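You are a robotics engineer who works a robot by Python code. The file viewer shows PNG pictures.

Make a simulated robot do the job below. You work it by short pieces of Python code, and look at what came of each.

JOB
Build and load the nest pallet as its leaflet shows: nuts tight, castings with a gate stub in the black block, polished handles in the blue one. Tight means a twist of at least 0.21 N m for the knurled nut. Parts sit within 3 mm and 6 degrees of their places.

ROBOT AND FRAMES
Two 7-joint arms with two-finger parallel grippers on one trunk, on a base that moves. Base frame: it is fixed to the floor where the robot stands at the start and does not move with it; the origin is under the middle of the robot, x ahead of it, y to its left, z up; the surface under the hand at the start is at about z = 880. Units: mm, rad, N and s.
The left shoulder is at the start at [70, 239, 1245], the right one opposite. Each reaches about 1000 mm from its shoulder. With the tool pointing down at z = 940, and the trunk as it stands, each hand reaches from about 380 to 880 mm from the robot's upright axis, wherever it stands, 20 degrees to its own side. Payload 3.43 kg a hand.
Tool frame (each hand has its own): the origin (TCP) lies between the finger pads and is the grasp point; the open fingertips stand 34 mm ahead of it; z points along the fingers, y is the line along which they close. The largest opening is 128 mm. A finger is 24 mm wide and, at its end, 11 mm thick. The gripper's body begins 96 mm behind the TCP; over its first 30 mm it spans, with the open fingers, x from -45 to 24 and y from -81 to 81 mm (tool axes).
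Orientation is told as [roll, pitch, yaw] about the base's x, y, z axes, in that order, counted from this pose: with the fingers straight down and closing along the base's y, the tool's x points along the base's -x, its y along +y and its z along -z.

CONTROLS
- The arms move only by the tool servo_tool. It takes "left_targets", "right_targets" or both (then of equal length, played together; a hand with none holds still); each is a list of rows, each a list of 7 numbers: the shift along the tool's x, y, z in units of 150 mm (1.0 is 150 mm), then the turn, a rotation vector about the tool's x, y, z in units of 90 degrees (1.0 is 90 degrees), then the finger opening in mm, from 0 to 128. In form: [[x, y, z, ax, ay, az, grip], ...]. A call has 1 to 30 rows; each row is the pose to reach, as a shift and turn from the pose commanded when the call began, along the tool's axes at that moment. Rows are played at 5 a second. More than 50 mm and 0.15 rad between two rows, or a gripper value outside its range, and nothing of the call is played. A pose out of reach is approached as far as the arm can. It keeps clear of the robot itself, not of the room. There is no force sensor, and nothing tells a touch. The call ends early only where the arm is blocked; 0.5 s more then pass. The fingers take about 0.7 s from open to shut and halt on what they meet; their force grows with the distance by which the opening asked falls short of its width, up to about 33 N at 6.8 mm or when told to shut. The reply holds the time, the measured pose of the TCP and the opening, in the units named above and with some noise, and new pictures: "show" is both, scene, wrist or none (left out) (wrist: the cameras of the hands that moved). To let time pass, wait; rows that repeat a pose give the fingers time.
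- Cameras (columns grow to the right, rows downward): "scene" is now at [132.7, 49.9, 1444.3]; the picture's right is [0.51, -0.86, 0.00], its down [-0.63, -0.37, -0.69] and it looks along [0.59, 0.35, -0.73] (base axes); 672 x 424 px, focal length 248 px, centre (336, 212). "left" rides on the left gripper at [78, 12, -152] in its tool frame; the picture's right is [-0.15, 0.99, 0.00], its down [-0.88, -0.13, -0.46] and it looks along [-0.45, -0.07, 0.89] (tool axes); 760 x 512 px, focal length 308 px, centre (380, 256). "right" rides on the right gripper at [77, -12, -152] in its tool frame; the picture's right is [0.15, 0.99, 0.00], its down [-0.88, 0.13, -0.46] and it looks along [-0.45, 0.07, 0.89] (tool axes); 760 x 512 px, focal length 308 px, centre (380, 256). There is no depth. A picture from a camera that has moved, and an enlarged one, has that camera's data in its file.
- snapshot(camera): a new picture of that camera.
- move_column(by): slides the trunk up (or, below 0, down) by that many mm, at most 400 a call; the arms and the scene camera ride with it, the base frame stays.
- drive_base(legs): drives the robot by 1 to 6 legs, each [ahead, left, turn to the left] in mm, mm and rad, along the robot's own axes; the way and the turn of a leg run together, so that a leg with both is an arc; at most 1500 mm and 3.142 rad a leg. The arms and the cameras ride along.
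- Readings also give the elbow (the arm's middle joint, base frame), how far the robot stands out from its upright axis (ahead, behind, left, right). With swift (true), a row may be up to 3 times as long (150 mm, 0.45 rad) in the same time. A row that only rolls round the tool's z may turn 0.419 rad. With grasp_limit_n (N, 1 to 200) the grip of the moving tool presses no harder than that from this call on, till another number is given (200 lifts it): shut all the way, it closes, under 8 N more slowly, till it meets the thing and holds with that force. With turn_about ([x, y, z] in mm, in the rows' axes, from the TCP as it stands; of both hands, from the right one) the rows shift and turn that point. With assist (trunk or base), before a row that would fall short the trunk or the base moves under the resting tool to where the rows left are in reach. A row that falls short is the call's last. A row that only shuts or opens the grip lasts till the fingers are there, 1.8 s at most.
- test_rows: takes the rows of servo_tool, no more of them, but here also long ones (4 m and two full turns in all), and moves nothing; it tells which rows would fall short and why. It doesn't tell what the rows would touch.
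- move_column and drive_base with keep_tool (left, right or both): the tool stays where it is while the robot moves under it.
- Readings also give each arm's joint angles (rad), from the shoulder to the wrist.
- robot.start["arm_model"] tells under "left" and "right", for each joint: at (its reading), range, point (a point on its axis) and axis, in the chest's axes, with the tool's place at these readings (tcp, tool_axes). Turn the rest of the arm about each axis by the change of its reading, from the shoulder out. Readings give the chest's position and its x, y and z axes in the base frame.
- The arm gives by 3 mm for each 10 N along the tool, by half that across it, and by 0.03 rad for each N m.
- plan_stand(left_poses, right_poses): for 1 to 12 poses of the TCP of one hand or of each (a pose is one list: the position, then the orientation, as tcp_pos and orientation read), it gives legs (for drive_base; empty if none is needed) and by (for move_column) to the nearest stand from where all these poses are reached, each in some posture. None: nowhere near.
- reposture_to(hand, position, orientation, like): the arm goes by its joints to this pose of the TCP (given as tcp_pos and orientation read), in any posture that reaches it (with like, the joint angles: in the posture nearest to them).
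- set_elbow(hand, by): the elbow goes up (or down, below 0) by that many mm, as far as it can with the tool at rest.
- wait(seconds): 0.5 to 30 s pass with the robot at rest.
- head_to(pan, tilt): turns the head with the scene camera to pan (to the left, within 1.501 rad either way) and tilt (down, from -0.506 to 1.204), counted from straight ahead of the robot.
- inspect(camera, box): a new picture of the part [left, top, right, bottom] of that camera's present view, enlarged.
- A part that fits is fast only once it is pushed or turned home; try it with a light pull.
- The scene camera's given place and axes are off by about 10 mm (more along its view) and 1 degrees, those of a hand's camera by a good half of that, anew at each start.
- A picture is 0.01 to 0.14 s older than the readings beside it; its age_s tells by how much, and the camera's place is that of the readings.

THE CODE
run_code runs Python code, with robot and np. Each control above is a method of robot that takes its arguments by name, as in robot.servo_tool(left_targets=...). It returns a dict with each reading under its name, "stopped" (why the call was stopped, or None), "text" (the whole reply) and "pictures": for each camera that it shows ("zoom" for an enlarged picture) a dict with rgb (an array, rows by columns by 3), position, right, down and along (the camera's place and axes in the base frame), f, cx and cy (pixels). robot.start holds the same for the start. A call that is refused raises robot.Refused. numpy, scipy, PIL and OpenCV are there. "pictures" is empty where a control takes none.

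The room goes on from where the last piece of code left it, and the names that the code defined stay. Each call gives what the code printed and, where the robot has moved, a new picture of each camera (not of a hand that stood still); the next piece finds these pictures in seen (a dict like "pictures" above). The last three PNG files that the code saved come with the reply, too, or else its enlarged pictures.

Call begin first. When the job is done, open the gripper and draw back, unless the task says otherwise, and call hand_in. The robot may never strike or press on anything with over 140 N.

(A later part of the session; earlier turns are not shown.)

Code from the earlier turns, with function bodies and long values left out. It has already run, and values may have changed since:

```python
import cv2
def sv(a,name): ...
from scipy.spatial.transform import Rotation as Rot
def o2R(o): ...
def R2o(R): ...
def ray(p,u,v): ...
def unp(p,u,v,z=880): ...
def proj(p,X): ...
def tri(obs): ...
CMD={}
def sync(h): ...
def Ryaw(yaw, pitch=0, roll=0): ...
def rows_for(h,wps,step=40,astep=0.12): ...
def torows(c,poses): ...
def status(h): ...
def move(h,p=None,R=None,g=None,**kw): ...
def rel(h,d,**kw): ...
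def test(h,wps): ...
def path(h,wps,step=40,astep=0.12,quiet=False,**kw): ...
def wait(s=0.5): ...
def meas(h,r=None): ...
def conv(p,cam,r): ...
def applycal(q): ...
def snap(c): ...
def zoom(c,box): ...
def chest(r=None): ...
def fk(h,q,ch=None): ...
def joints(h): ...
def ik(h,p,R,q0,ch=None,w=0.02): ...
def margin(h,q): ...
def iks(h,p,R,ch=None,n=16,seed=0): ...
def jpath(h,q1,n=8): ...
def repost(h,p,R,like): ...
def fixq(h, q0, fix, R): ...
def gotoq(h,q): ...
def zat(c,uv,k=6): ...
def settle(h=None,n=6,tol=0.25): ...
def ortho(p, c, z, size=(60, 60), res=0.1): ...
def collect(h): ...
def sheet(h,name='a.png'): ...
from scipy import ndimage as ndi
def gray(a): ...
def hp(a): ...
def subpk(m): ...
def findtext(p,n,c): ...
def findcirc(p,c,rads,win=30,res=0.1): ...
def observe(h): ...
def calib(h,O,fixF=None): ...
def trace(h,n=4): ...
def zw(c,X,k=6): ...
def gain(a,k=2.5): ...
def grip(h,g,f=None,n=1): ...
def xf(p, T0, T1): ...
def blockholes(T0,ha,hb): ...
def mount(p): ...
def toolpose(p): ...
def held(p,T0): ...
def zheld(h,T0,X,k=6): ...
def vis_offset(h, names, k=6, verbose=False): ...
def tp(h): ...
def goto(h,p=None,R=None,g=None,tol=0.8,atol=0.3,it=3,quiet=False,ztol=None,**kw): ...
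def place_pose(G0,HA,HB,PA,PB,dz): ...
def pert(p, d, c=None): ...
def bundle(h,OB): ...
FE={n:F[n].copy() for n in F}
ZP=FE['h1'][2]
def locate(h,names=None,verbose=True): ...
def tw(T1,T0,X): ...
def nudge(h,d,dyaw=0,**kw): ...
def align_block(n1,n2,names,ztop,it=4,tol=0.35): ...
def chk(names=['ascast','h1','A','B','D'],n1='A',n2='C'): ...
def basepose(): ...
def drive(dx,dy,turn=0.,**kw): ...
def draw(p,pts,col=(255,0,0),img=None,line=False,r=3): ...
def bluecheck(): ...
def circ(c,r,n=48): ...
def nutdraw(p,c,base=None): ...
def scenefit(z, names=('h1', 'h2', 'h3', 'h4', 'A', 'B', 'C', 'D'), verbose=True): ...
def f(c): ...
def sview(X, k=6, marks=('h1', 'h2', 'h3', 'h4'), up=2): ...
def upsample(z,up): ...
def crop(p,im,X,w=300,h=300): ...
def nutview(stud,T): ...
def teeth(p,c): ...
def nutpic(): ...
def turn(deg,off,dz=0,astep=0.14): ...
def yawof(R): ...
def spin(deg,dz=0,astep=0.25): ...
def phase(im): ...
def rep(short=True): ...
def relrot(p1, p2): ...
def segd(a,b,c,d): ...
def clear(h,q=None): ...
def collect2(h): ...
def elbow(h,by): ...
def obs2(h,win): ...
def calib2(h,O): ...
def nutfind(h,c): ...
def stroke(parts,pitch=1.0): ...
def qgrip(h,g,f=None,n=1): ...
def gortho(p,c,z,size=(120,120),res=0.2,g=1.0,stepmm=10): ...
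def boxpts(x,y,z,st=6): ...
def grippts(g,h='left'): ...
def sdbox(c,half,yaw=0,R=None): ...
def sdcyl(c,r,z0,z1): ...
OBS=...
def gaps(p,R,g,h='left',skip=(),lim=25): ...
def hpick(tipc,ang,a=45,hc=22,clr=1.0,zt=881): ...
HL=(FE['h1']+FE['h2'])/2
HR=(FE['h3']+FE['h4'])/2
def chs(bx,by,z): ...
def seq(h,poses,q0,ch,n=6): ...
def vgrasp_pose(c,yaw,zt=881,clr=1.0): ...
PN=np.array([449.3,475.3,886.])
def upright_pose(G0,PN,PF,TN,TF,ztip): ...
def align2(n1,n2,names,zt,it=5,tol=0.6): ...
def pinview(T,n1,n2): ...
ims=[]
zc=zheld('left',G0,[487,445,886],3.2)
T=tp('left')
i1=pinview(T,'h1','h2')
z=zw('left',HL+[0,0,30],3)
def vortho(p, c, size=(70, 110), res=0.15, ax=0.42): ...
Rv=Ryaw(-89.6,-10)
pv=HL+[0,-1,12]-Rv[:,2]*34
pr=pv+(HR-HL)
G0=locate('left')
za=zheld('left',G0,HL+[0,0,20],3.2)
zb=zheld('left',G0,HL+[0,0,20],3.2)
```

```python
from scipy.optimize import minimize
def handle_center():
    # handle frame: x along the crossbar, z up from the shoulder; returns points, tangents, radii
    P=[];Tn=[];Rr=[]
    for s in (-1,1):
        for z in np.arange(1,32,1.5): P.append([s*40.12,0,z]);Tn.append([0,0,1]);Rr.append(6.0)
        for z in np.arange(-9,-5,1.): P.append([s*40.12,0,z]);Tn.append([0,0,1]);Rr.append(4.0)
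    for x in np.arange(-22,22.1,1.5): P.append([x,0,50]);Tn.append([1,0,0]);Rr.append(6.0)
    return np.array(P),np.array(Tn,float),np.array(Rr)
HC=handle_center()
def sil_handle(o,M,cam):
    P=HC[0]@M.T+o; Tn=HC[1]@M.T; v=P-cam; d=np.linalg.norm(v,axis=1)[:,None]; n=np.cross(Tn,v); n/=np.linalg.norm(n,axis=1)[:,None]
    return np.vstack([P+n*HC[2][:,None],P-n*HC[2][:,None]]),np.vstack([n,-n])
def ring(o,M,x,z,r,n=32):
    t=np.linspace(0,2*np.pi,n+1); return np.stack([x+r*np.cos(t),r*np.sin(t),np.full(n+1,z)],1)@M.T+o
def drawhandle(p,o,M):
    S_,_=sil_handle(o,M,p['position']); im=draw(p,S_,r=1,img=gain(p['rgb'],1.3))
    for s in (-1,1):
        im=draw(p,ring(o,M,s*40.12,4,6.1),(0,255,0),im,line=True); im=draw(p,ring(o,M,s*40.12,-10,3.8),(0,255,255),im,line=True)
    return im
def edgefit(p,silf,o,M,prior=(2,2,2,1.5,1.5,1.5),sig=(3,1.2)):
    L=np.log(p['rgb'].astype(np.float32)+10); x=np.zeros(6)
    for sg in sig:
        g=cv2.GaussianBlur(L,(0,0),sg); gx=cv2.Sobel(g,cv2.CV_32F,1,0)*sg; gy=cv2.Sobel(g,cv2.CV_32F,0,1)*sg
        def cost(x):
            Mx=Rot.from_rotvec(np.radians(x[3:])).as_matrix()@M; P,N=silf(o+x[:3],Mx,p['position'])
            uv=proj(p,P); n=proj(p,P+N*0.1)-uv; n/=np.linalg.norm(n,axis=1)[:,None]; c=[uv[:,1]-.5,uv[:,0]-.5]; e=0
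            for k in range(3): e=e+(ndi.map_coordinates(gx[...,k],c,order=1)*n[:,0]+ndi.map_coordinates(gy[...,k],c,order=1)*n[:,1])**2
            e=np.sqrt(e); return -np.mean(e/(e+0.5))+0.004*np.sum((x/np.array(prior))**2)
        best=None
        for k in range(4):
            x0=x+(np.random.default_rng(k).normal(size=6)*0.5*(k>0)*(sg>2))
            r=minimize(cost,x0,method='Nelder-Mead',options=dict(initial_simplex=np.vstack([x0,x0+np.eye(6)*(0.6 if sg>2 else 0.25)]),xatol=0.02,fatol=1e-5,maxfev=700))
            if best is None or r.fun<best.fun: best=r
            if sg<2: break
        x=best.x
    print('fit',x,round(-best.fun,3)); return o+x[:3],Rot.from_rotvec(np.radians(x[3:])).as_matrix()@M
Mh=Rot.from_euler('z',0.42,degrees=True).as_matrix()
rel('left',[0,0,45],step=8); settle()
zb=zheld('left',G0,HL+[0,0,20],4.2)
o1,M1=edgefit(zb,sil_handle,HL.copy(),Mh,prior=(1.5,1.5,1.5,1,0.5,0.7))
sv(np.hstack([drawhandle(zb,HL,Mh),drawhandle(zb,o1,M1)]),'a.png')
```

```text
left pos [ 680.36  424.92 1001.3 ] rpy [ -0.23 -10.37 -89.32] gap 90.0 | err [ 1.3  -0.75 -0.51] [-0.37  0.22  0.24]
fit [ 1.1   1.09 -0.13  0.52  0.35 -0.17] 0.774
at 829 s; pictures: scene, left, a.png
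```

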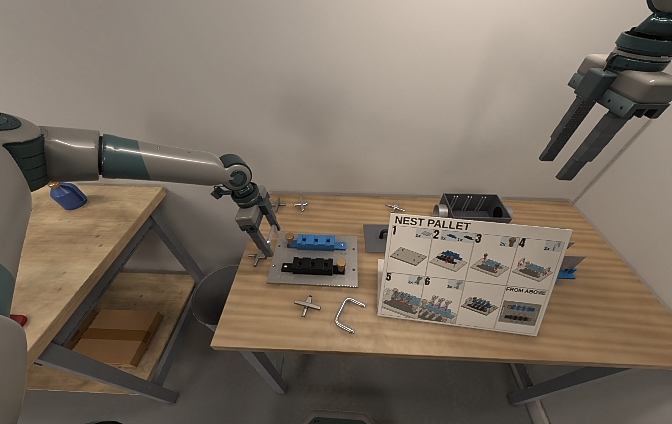

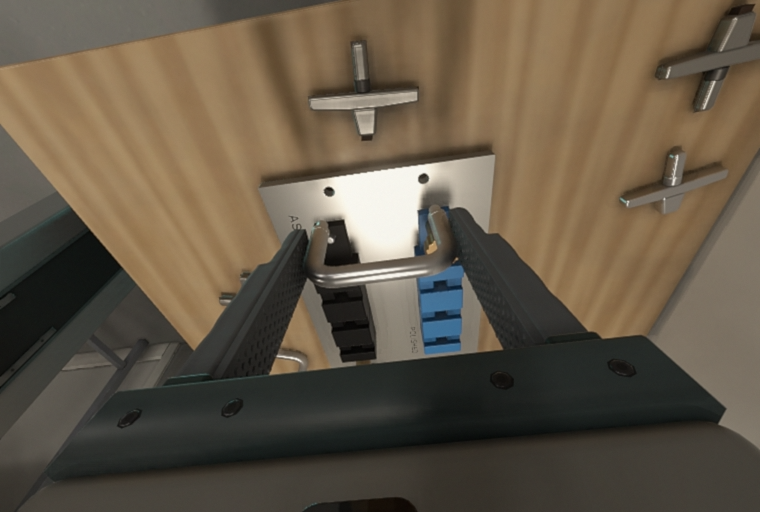

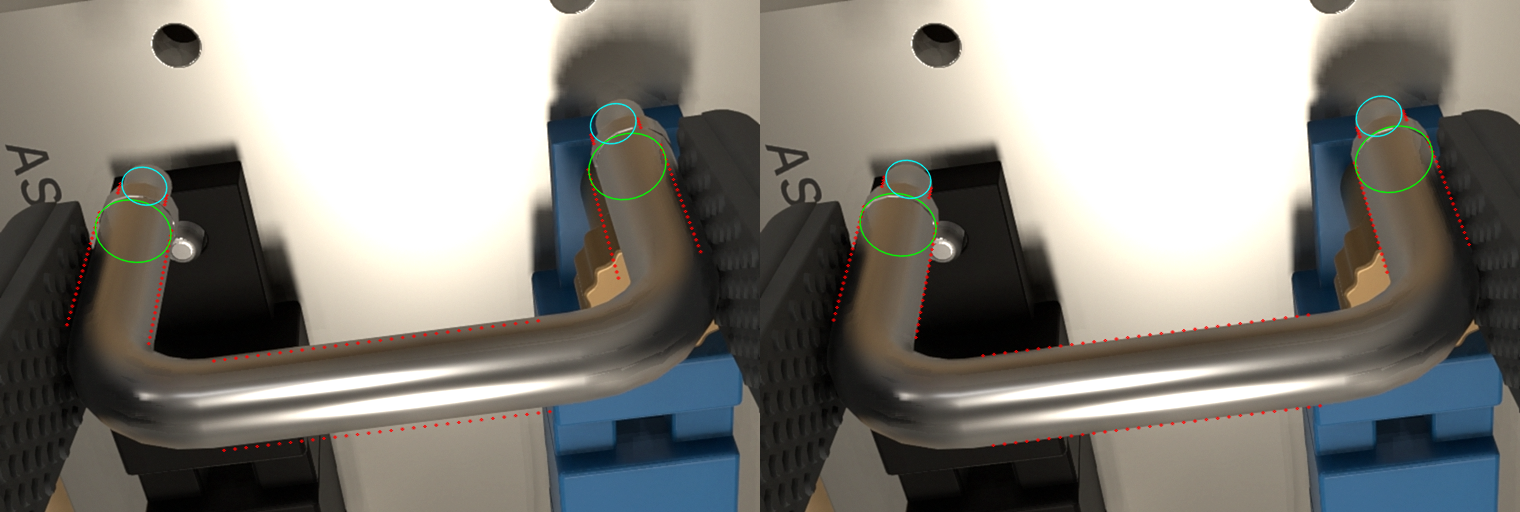

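```python
PN=o1+M1@[-40.12,-0.5,-11]; PF=o1+M1@[40.12,-0.5,-11]
def level_pose(G0,o,M,target,yaw):
    Mt=Rot.from_euler('z',yaw,degrees=True).as_matrix()@M.T; return np.array(target)+Mt@(G0[0]-o),Mt@G0[1]
pr,Rr_=level_pose(G0,o1,M1,HR,0.38); print(pr,np.degrees(R2o(Rr_)),gaps(pr,Rr_,104,lim=40))
rel('left',[0,0,18],step=8)
path('left',[([pr[0],pr[1]+60,1020],Rr_,None)],step=12); print(clear('left'),joints('left'))
path('left',[([pr[0],pr[1],1020],Rr_,None)],step=10); goto('left',pr+[0,0,60],tol=1.2,step=8,it=1); print(clear('left'))
goto('left',pr+[0,0,25],tol=1.0,step=6,it=1)
T=locate('left')
T=align2('h3','h4',['h3','h4','D','pol'],4.5)
sv(pinview(T,'h3','h4'),'a.png')
```

```text
[680.58 168.23 939.19] [  0.01 -10.82 -89.34] [(7.7, 'finger', 'nutC'), (9.0, 'tip', 'plate'), (13.2, 'tip', 'nutC'), (16.1, 'tip', 'earsB'), (16.7, 'tip', 'earsK'), (19.2, 'finger', 'earsB'), (19.6, 'finger', 'earsK'), (23.5, 'tip', 'table'), (28.5, 'finger', 'plate'), (33.7, 'tip', 'lid'), (36.5, 'finger', 'lid')]
left pos [ 678.68  425.59 1018.  ] rpy [ -0.06 -10.37 -89.38] gap 90.0 | err [-0.38 -0.09 -1.81] [-0.37  0.05  0.21]
left pos [ 680.59  228.07 1019.1 ] rpy [ -0.17 -10.89 -89.32] gap 90.0 | err [ 0.01 -0.16 -0.9 ] [-0.06  0.18 -0.02]
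{'upper': 538, 'fore': 218, 'hand': 164, 'cam': 265} [ 1.68  0.35 -2.08  1.67  1.7  -0.92 -0.32]
left pos [ 680.73  168.02 1018.1 ] rpy [ -0.17 -10.77 -89.32] gap 90.0 | err [ 0.15 -0.21 -1.9 ] [ 0.05  0.18 -0.02]
left at [682.7  168.98 999.38] camerr [2.12 0.75 0.19] [-0.03  0.09 -0.02] readerr [0.72 1.81 0.31] gap 90.0 it 1
{'upper': 483, 'fore': 157, 'hand': 109, 'cam': 205}
left at [680.2  168.7  961.83] camerr [-0.38  0.47 -2.36] [-0.08 -0.11  0.23] readerr [ 0.69  0.77 -0.79] gap 90.0 it 1
 pol[ 0.8 -1.3]0.73X h3[ 0.2 -1.3]0.74 h4[ 0.8 -1.3]0.81 C[-2.7 -3. ]0.27X D[ 1.3 -1.4]0.81 
  corr [ 0.67 -0.61  1.42] [-0.01 -0.01 -0.05] res [-0.1 -0.1 -0.1 -0.1  0.4  0.2]
err [-0.08 -1.7  12.72] [-0.14 -1.23 12.88] gap 90.0
err [-0.3   0.47  4.1 ] [-0.35  0.22  4.13] gap 90.0
scene shift []
at 845 s; pictures: scene, left, a.png
```

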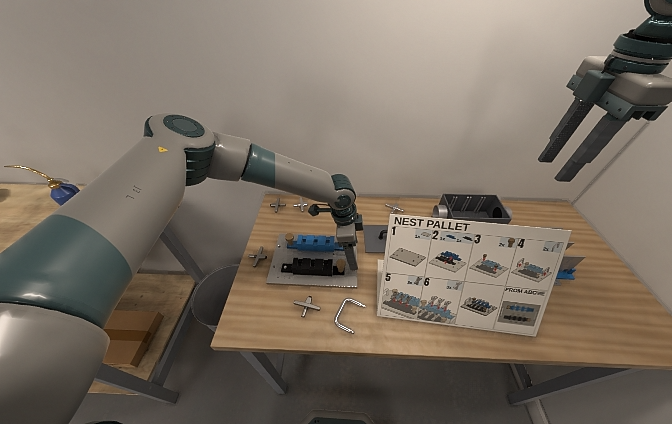

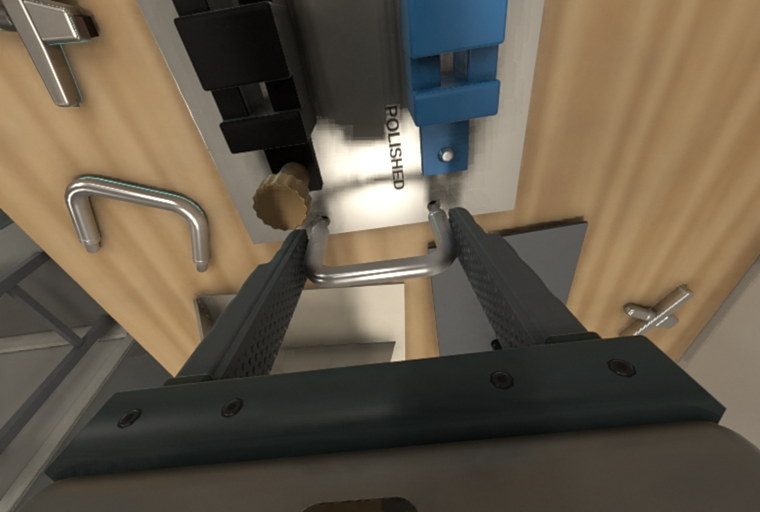

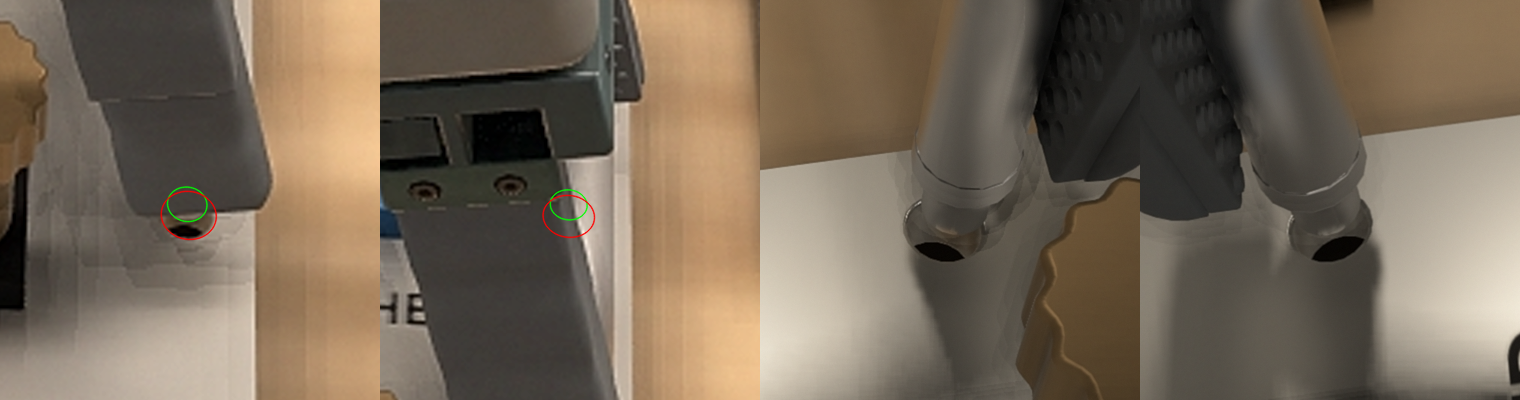

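```python
ims=[]
for dz in (4,3,4):
    nudge('left',[0.1,0,-dz],step=1.5); settle(); T=locate('left',['D','pol'],verbose=False); print(tw(T,G0,PN)-FE['h3'],CMD['left'][0],T[0],meas('left')[0]); ims.append(pinview(T,'h3','h4')[:,760:])
sv(np.hstack([ims[0],ims[1]]),'a.png'); zc=zheld('left',G0,HL+[0,0,20],4.2); sv(np.hstack([ims[2],drawhandle(zc,o1,M1)[:400]]),'b.png')
```

```text
[-0.02  0.24  2.07] [680.77 169.47 951.89] [680.45 168.75 952.34] [681.02 168.87 950.5 ]
scene shift []
[-0.26  0.05 -1.69] [680.87 169.47 948.89] [680.33 168.56 948.5 ] [679.53 170.1  948.  ]
scene shift []
[-0.23  0.92 -5.6 ] [680.97 169.47 944.89] [680.29 169.49 944.64] [681.05 170.23 943.7 ]
scene shift []
at 849 s; pictures: scene, left, a.png, b.png
```

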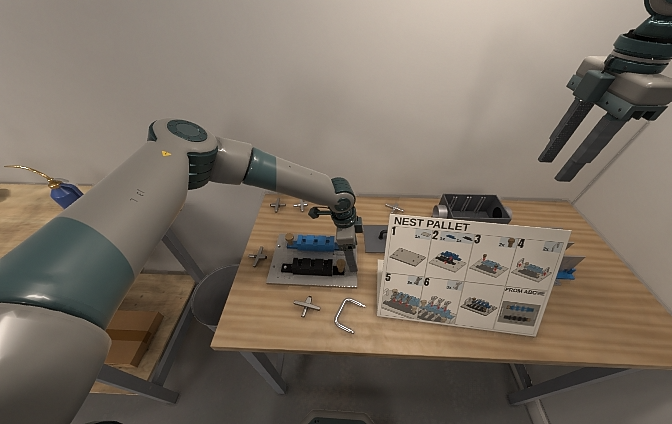

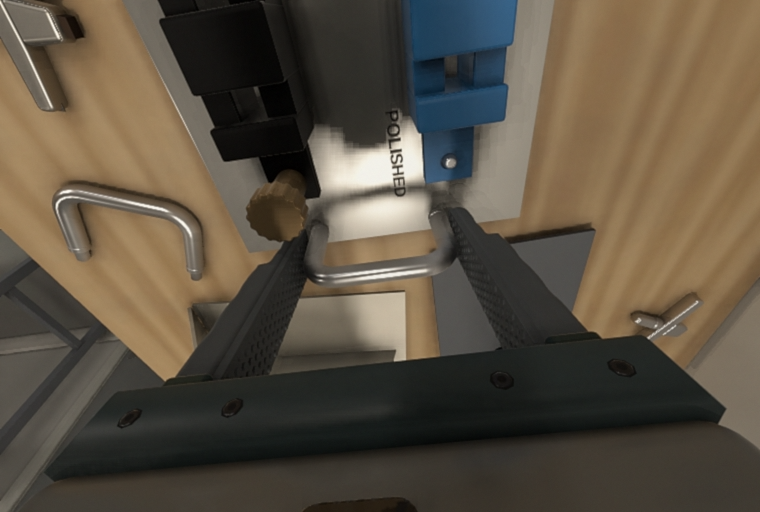

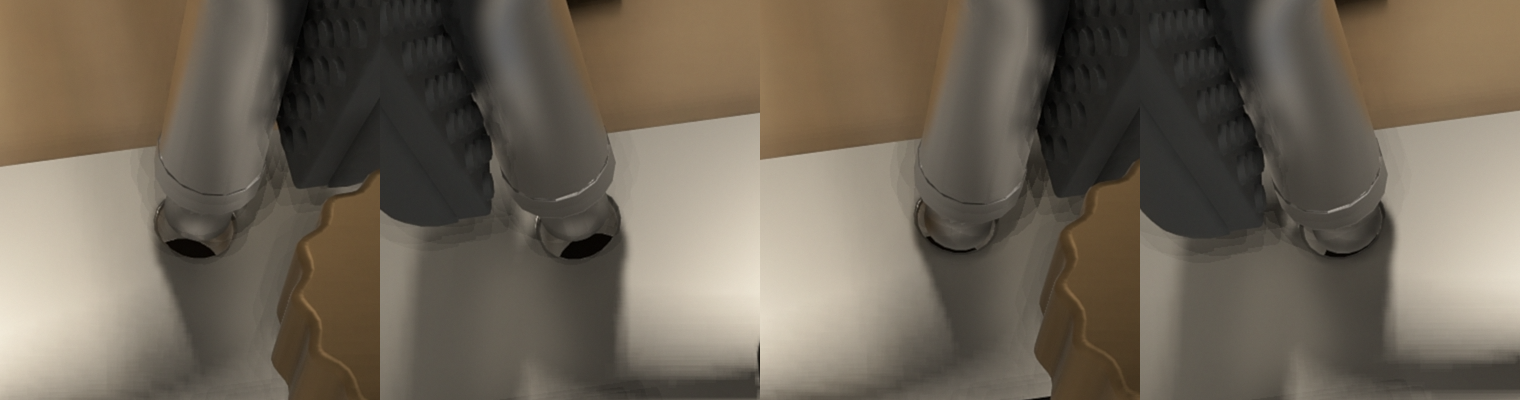

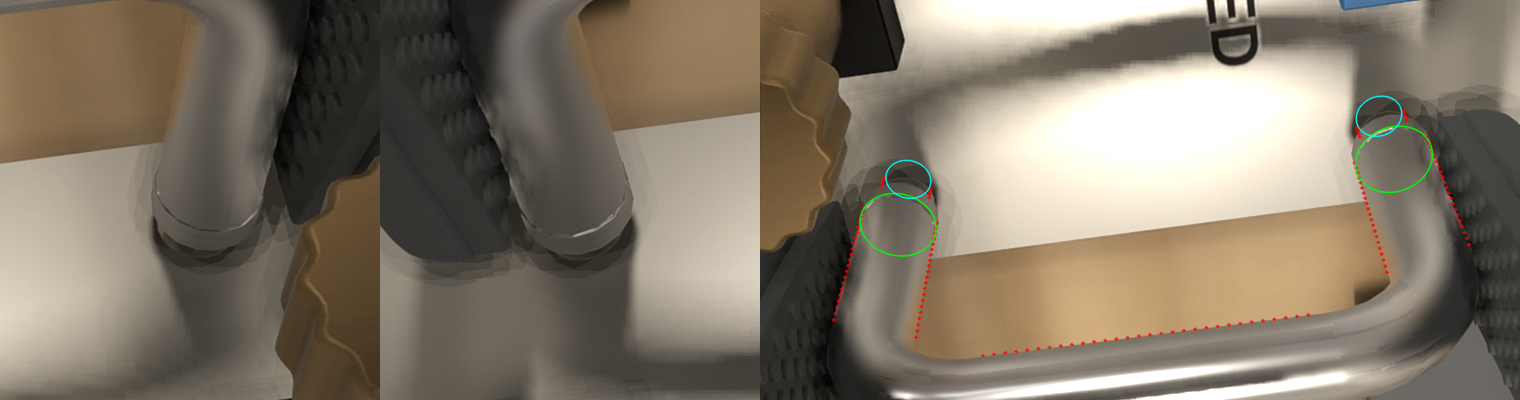

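```python
ims=[]
for dz in (-5,-3,-3,6,4):
    nudge('left',[0,0,dz],step=1.5); settle(); T=locate('left',['D','pol'],verbose=False); print(dz,tw(T,G0,PN)-FE['h3'],CMD['left'][0],T[0],meas('left')[0]); ims.append(pinview(T,'h3','h4')[:,760:])
sv(np.vstack([np.hstack([ims[0],ims[2]]),np.hstack([ims[3],ims[4]])]),'a.png'); zc=zheld('left',G0,HL+[0,0,20],4.2); sv(drawhandle(zc,o1,M1),'b.png')
```

```text
-5 [ -0.47  -0.01 -10.48] [680.97 169.47 939.89] [680.14 168.57 939.68] [680.26 169.12 939.4 ]
scene shift []
-3 [  0.05   0.39 -10.25] [680.97 169.47 936.89] [680.65 168.34 939.97] [681.27 168.68 938.9 ]
scene shift []
-3 [  0.06   0.37 -10.25] [680.97 169.47 933.89] [680.64 168.37 939.98] [681.18 168.71 938.9 ]
scene shift []
6 [  0.05   0.35 -10.29] [680.97 169.47 939.89] [680.64 168.35 939.94] [681.18 168.71 938.9 ]
scene shift []
4 [  0.05   0.35 -10.16] [680.97 169.47 943.89] [680.66 168.39 940.05] [681.27 168.68 939.1 ]
scene shift []
at 857 s; pictures: scene, left, a.png, b.png
```

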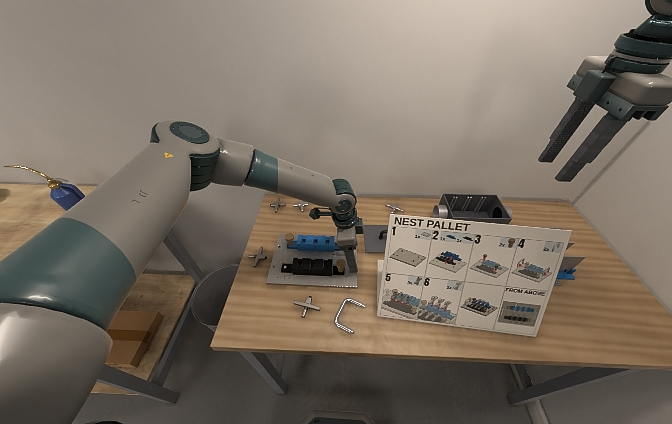

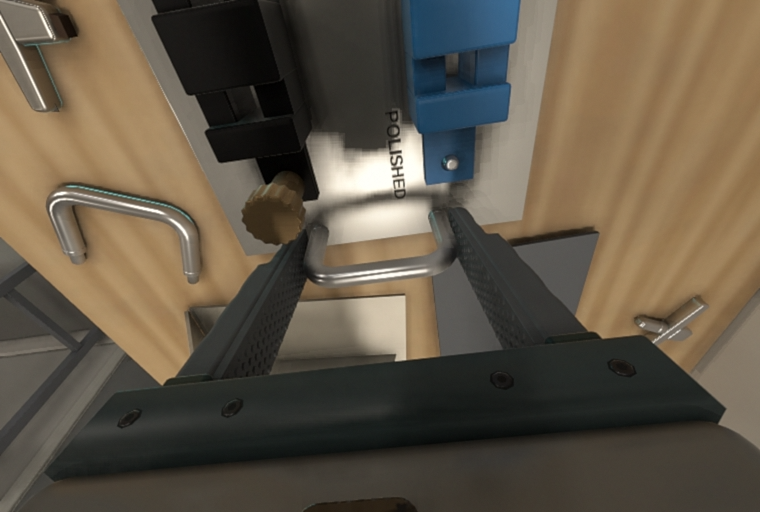

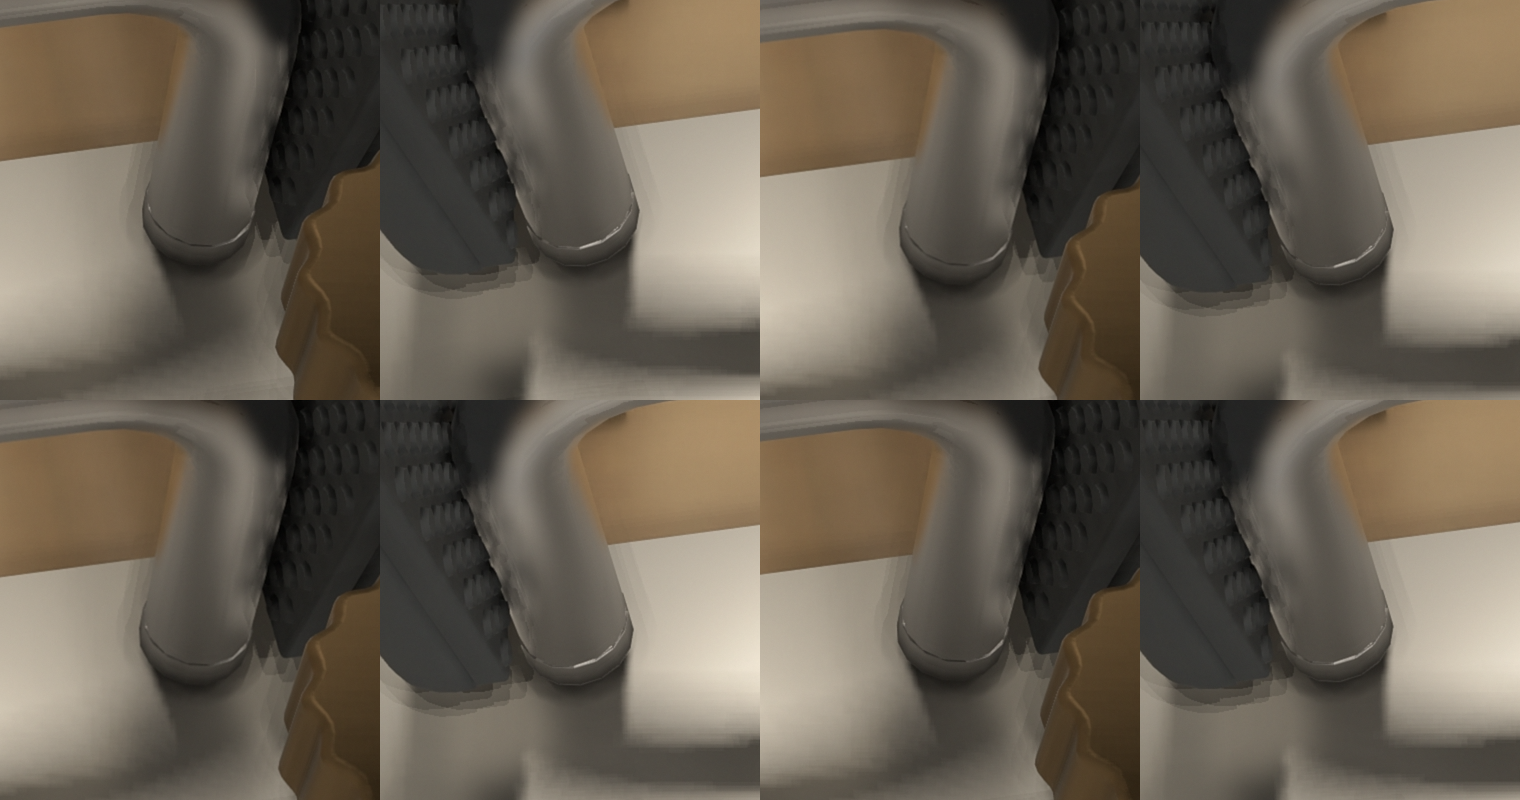

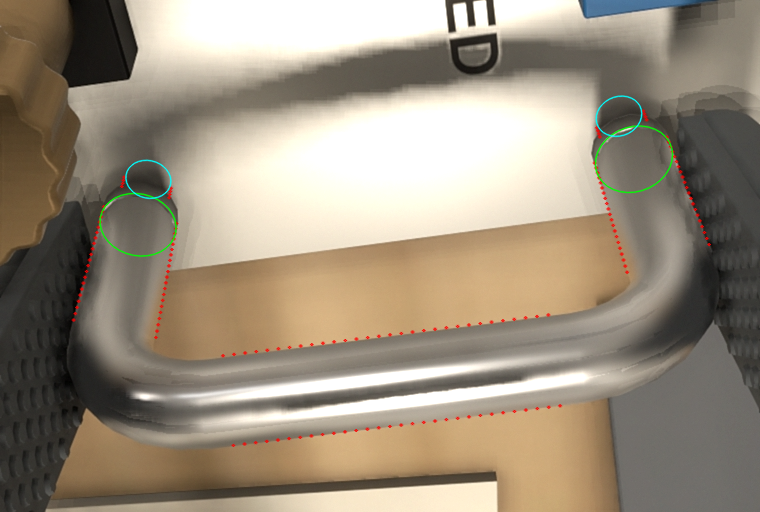

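```python
nudge('left',[0,0,-10],step=2); wait(0.5); nudge('left',[0,0,5.5],step=2); wait(0.5)
qgrip('left',106); wait(0.7)
rel('left',[0,4,35],step=8); rel('left',[0,10,45],step=12)
OBS['hR']=sdbox(HR+[0,0,28],[46.2,6,28],0.4)
move('left',[640,280,1040],Ryaw(-80,0),34); settle()
z=zw('left',HR+[0,0,20],3); sv(drawhandle(z,HR,Mh),'a.png')
p,R=vgrasp_pose([514,199.5],-23.5,880,1); print(gaps(p,R,34,lim=40))
move('left',[560,240,1020],R); goto('left',p+[0,0,50],R,34,tol=1.0); print(joints('left'),clear('left'))
z=zw('left',[500,170,886],2.3); sv(gortho(z,[500,170],886),'b.png')
```

```text
left pos [678.94 173.05 973.9 ] rpy [  0.06 -10.77 -89.61] gap 105.9 | err [-2.04 -0.43 -0.49] [ 0.05 -0.05  0.01]
left pos [ 681.    183.32 1018.5 ] rpy [  0.06 -10.77 -89.61] gap 105.9 | err [ 0.03 -0.15 -0.89] [ 0.05 -0.05  0.01]
left pos [ 640.24  283.33 1038.5 ] rpy [  0.11  -0.4  -80.1 ] gap 33.6 | err [ 0.24  3.33 -1.5 ] [-0.38 -0.18 -0.1 ]
[(1.0, 'tip', 'table'), (19.3, 'finger', 'c4'), (21.0, 'finger', 'table'), (27.0, 'tip', 'c4')]
left pos [ 559.42  239.73 1019.9 ] rpy [  0.06  -0.06 -23.38] gap 33.6 | err [-0.58 -0.27 -0.1 ] [ 0.03 -0.08  0.12]
left at [513.34 199.64 965.43] camerr [-0.66  0.14  0.43] [0.11 0.04 0.07] readerr [-1.75 -0.51 -0.7 ] gap 33.6 it 1
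[ 1.65  0.15 -2.21  2.04  1.34 -0.98  1.52] {'upper': 465, 'fore': 193, 'hand': 184, 'cam': 278}
at 873 s; pictures: scene, left, a.png, b.png
```

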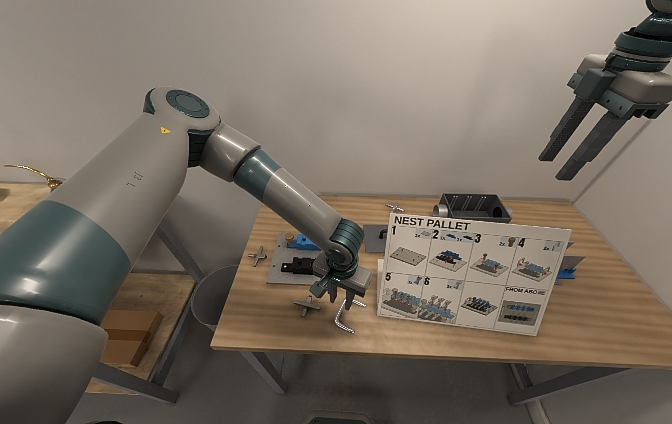

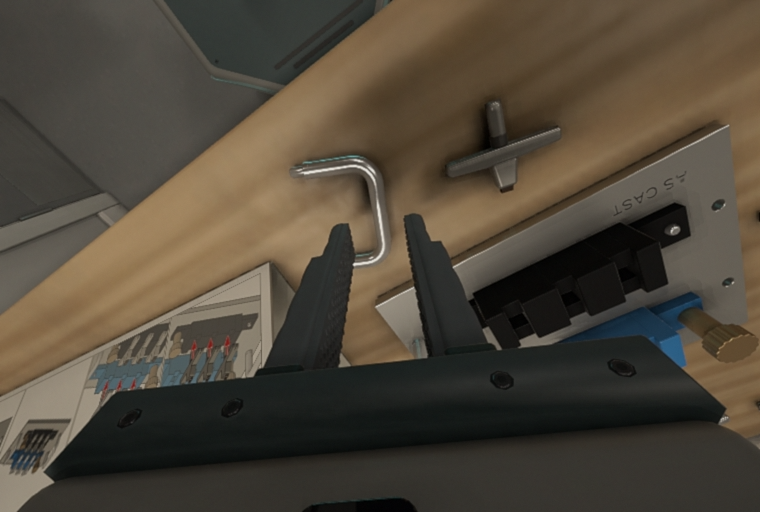

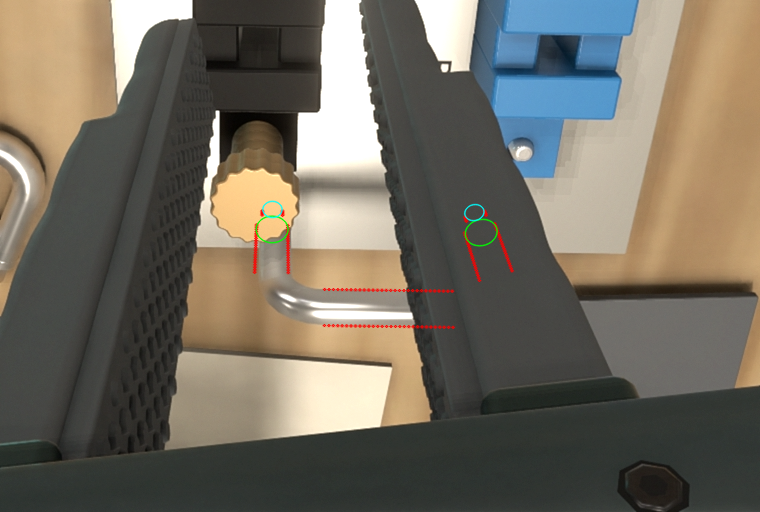

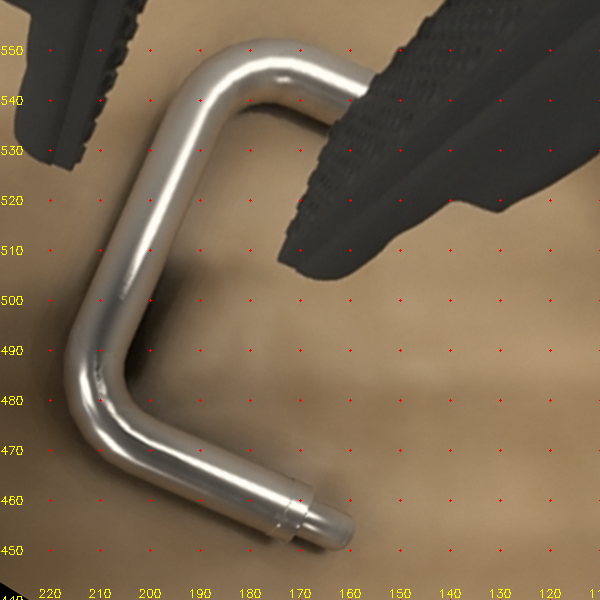

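```python
goto('left',[514,200,919],tol=0.8,step=10,it=2); nudge('left',[0,0,-3.8]); wait(0.5); print(tp('left')[0])
grip('left',0,25,n=3)
rel('left',[0,0,32],step=5)
path('left',[([505,300,947],Ryaw(-70),None),([490,414,947],Ryaw(-130),None),([490,414,935],Ryaw(-180),None)],step=10,astep=0.08)
goto('left',[490,414,920],tol=1.0,step=5,it=1)
nudge('left',[0,0,-5],step=2); settle(); print(tp('left')[0],joints('left'))
grip('left',34); rel('left',[0,0,60],step=15); move('left',[490,430,1000],Ryaw(-90),112); settle()
z=zw('left',[490,445,886],2.2); sv(gortho(z,[490,445],886),'b.png')
```

```text
left at [512.53 199.2  918.95] camerr [-1.47 -0.8  -0.05] [-0.03  0.02  0.12] readerr [-1.62  0.64  0.5 ] gap 33.6 it 2
[513.9  200.38 915.05]
left pos [514.37 200.29 915.2 ] rpy [ -0.17  -0.34 -23.32] gap 10.1 | err [0.37 0.29 0.  ] [-0.29 -0.25  0.18]
left pos [514.   202.31 948.5 ] rpy [ -0.17  -0.34 -23.32] gap 10.1 | err [-0.    2.31  1.3 ] [-0.29 -0.25  0.18]
left pos [490.36 415.54 934.3 ] rpy [   0.17    0.23 -179.91] gap 10.1 | err [ 0.36  1.54 -0.7 ] [-0.17 -0.23  0.09]
left at [490.28 414.58 918.78] camerr [ 0.28  0.58 -1.22] [-0.23 -0.24 -0.03] readerr [ 0.42  0.78 -0.1 ] gap 10.1 it 1
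[489.53 415.42 915.  ] [ 1.45  0.77 -2.18  2.22  1.03 -1.1  -1.53]
left pos [488.33 415.48 915.7 ] rpy [   0.23   -0.06 -179.91] gap 34.0 | err [-1.67  1.48  0.7 ] [-0.23  0.06  0.09]
left pos [486.78 416.53 974.7 ] rpy [  0.23   0.06 179.98] gap 34.0 | err [-3.22  2.53 -0.3 ] [-0.23 -0.06 -0.02]
left pos [489.52 432.59 999.  ] rpy [ -0.23   0.11 -90.01] gap 112.4 | err [-0.48  2.59 -1.  ] [ 0.11  0.23 -0.01]
at 901 s; pictures: scene, left, b.png
```

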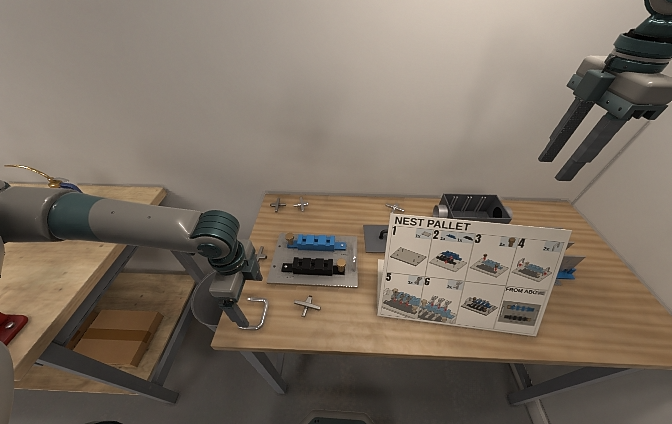

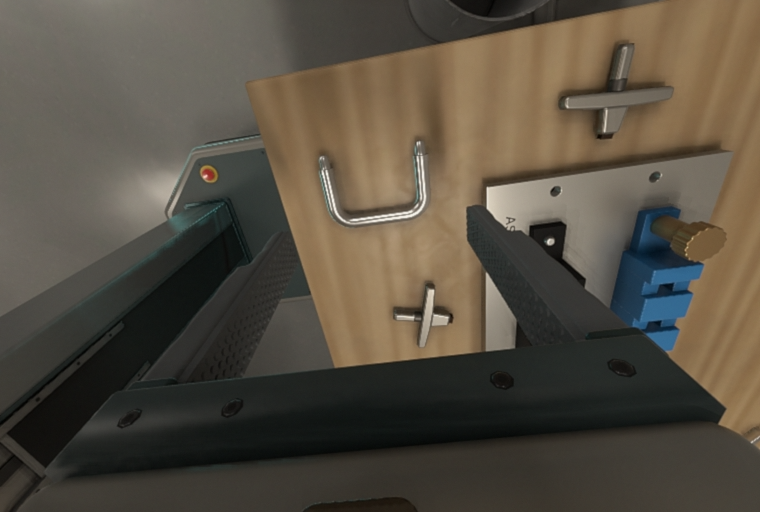

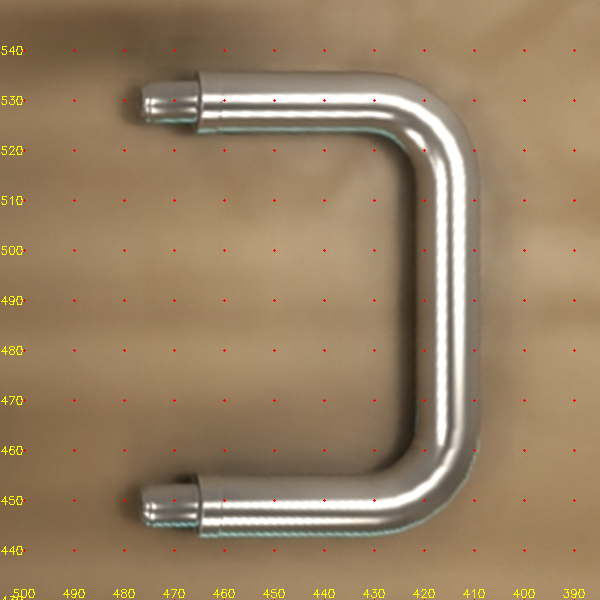

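```python
ps,Rs=hpick([489.3,476.2],90,45,17.5,0.5,880)
elbow('left',120)
move('left',ps+[0,0,60],Rs); print(joints('left'))
goto('left',ps+[0,0,12],tol=1.0,step=10,it=1)
goto('left',ps+[0,0,1.5],tol=0.8,step=4,it=2)
nudge('left',[0,0,-2.2]); settle(); print(tp('left')[0],meas('left')[0])
grip('left',0,200,n=3)
G0=tp('left'); print(G0[0],np.degrees(R2o(G0[1])))
za=zheld('left',G0,[489,445,886],3.2)
rel('left',[0,0,15],step=4); wait(1)
zb=zheld('left',G0,[489,445,886],3.2)
Ml=Rot.from_euler('x',90,degrees=True).as_matrix()
o1,M1=edgefit(zb,sil_handle,np.array([G0[0][0],465.2,886]),Ml,prior=(2,2,1,1,1,1)); print(o1)
sv(np.hstack([gortho(za,[489,445],886,(104,84),0.125),gortho(zb,[489,445],886,(104,84),0.125)]),'a.png'); sv(drawhandle(zb,o1,M1),'b.png')
```

```text
elbow [ 480.32  688.02 1458.7 ] [ 1.87  0.69 -2.5   2.34  1.18 -0.89  0.1 ] {'upper': 640, 'fore': 395, 'hand': 384, 'cam': 471}
left pos [489.2  423.74 972.7 ] rpy [  0.23  44.92 -89.67] gap 112.4 | err [-0.1   0.08 -0.33] [-0.08 -0.16  0.17]
[ 1.54  0.26 -2.31  2.09  1.4  -1.69  0.35]
left at [488.81 424.25 924.77] camerr [-0.49  0.59 -0.25] [-0.02 -0.08  0.05] readerr [ 0.5  -0.65 -0.03] gap 112.4 it 1
left at [488.19 423.86 915.04] camerr [-1.11  0.2   0.52] [0.12 0.12 0.21] readerr [-1.24 -0.49  0.07] gap 112.4 it 2
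[490.13 423.52 911.59] [489.92 422.44 912.1 ]
left pos [490.02 422.09 912.1 ] rpy [ -0.23  45.21 -89.78] gap 89.8 | err [ 0.72 -1.57 -0.23] [0.21 0.16 0.38]
[490.15 423.92 912.19] [ -0.17  45.38 -89.91]
left pos [488.47 422.5  927.6 ] rpy [ -0.17  45.32 -90.01] gap 89.8 | err [-0.83 -1.16  0.27] [0.32 0.12 0.11]
fit [ 0.    0.71  0.05  0.26 -0.    0.07] 0.655
[490.16 465.91 886.05]
at 916 s; pictures: scene, left, a.png, b.png
```

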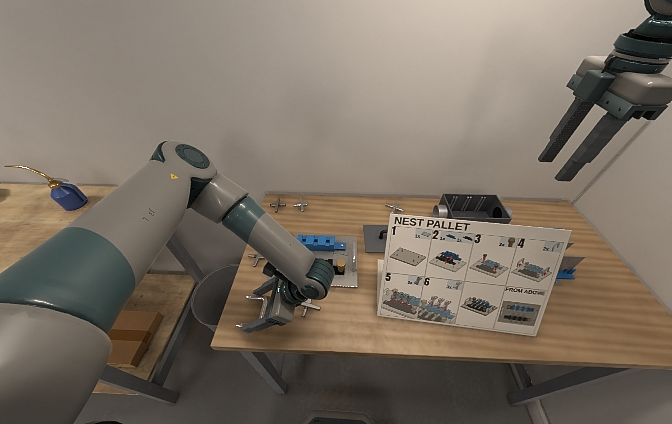

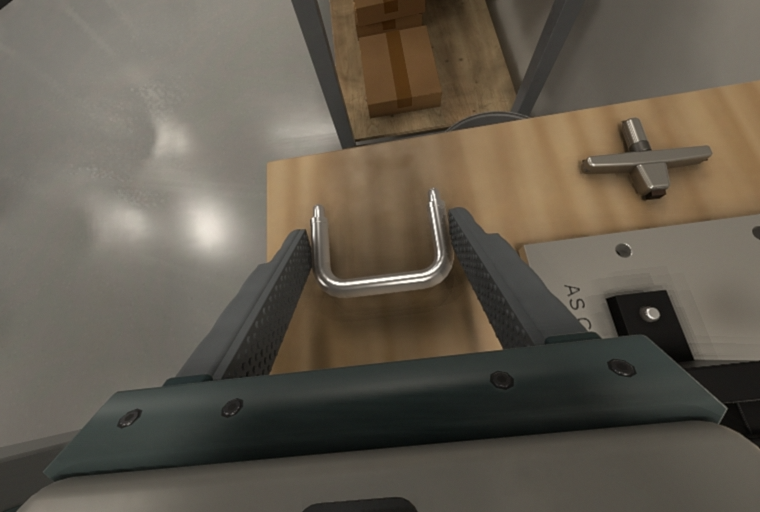

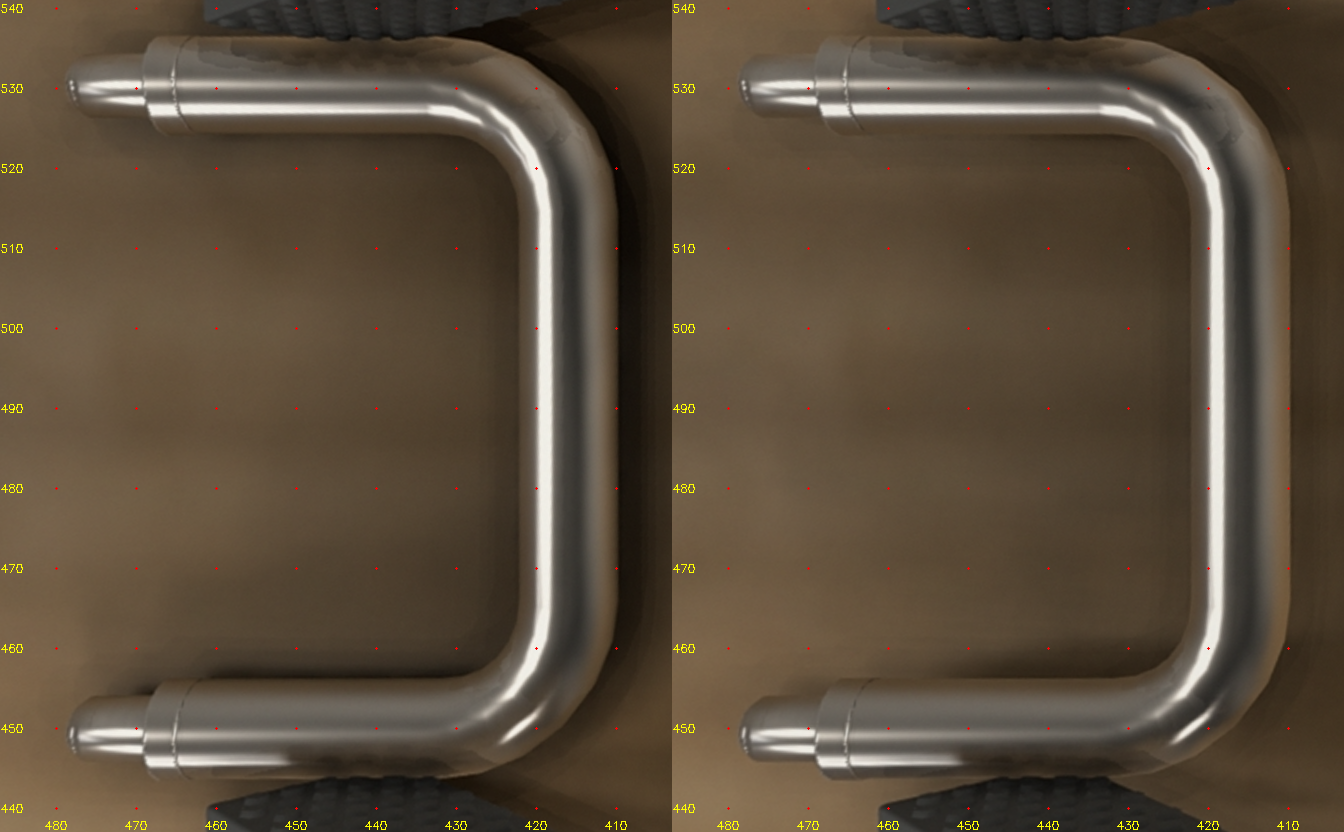

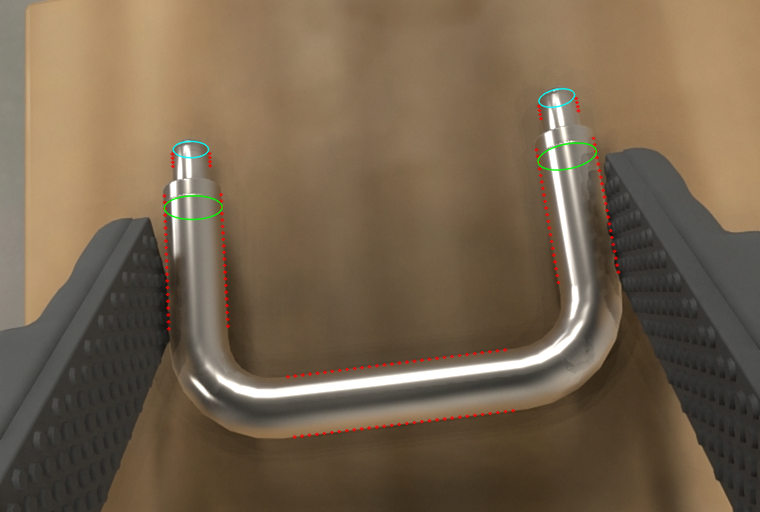

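```python
PF=np.array([530.3,477.5,886.]); PN=np.array([450.05,477.5,886.])
ph_,Rh=upright_pose(G0,PN,PF,FE['h1'],FE['h2'],ZP+4); print(ph_,np.degrees(R2o(Rh)))
path('left',[([490,423,1000],None,None)],step=12)
path('left',[([520,450,1020],Rh,None)],step=12,astep=0.08)
path('left',[([ph_[0],ph_[1]+25,1020],None,None),(ph_+[0,15,40],None,None),(ph_+[0,2,15],None,None)],step=12); settle(); print(joints('left'))
T=align2('h1','h2',['h1','h2','ascast'],4)
sv(pinview(T,'h1','h2'),'a.png')
```

```text
[678.89 446.96 951.9 ] [ -0.3  -44.62 -89.49]
left pos [ 490.87  422.44 1000.7 ] rpy [ -0.17  45.32 -90.01] gap 89.8 | err [ 0.87 -0.56  0.7 ] [0.32 0.12 0.11]
left pos [ 519.49  451.24 1020.3 ] rpy [ -0.46 -44.69 -89.09] gap 89.8 | err [-0.51  1.24  0.3 ] [-0.07  0.11  0.29]
left pos [678.55 447.25 966.  ] rpy [ -0.46 -44.69 -89.09] gap 89.8 | err [-0.34 -1.71 -0.9 ] [-0.07  0.11  0.29]
[ 1.27  0.93 -1.8   1.48  2.33 -0.81 -1.52]
err [-0.54  0.17 19.19] [-0.66  0.56 18.96] gap 89.8
err [-1.27  0.91  3.71] [-1.39  0.54  3.33] gap 89.8
err [0.61 0.45 4.98] [0.5  0.17 4.54] gap 89.8
err [0.76 0.14 3.85] [0.64 0.52 3.34] gap 89.8
err [-0.01 -0.08  3.34] [-0.14  0.18  2.94] gap 89.8
scene shift []
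at 936 s; pictures: scene, left, a.png
```

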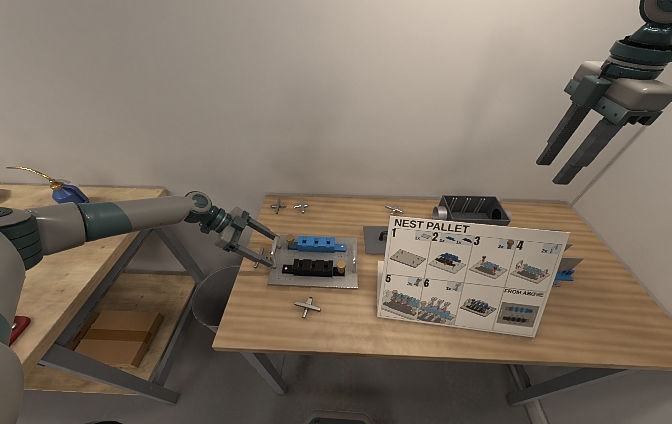

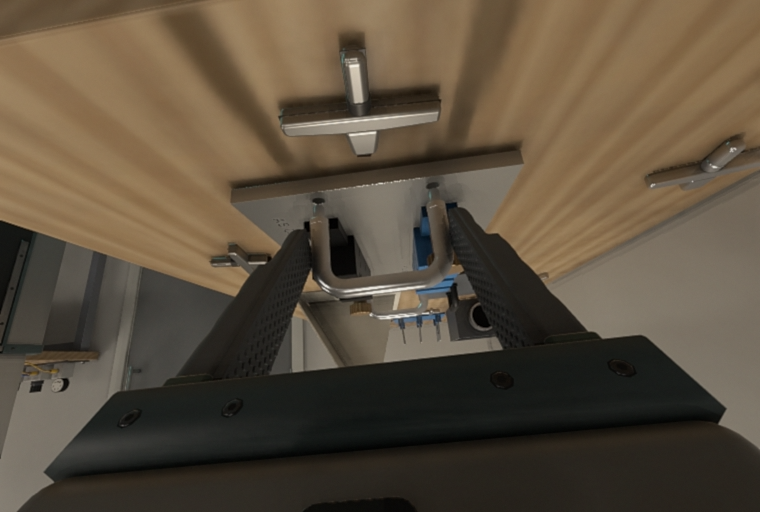

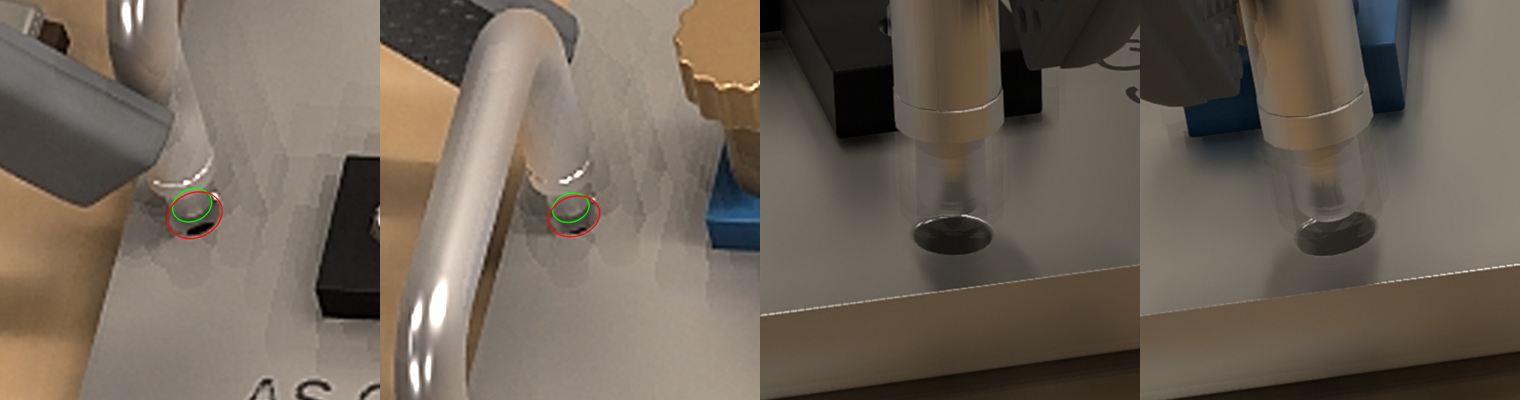

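```python
ims=[]
for dz in (5.5,3,3):
    nudge('left',[0.1,-0.1,-dz],step=1.5); settle(); T=tp('left'); print(tw(T,G0,PN)-FE['h1'],CMD['left'][0],T[0],meas('left')[0]); ims.append(pinview(T,'h1','h2'))
sv(np.vstack([ims[0],ims[-1]]),'a.png'); zc=zheld('left',G0,[489,445,886],3.2); sv(drawhandle(zc,o1,M1),'b.png')
```

```text
[-0.02 -0.73 -2.27] [679.56 447.39 946.45] [678.78 446.34 945.6 ] [679.18 445.98 946.8 ]
scene shift []
[ 0.39 -0.29 -4.71] [679.66 447.29 943.45] [679.09 446.8  943.22] [679.41 446.96 944.1 ]
scene shift []
[  1.58  -0.37 -10.16] [679.76 447.19 940.45] [680.36 446.64 937.75] [680.29 446.14 939.7 ]
scene shift []
at 941 s; pictures: scene, left, a.png, b.png
```

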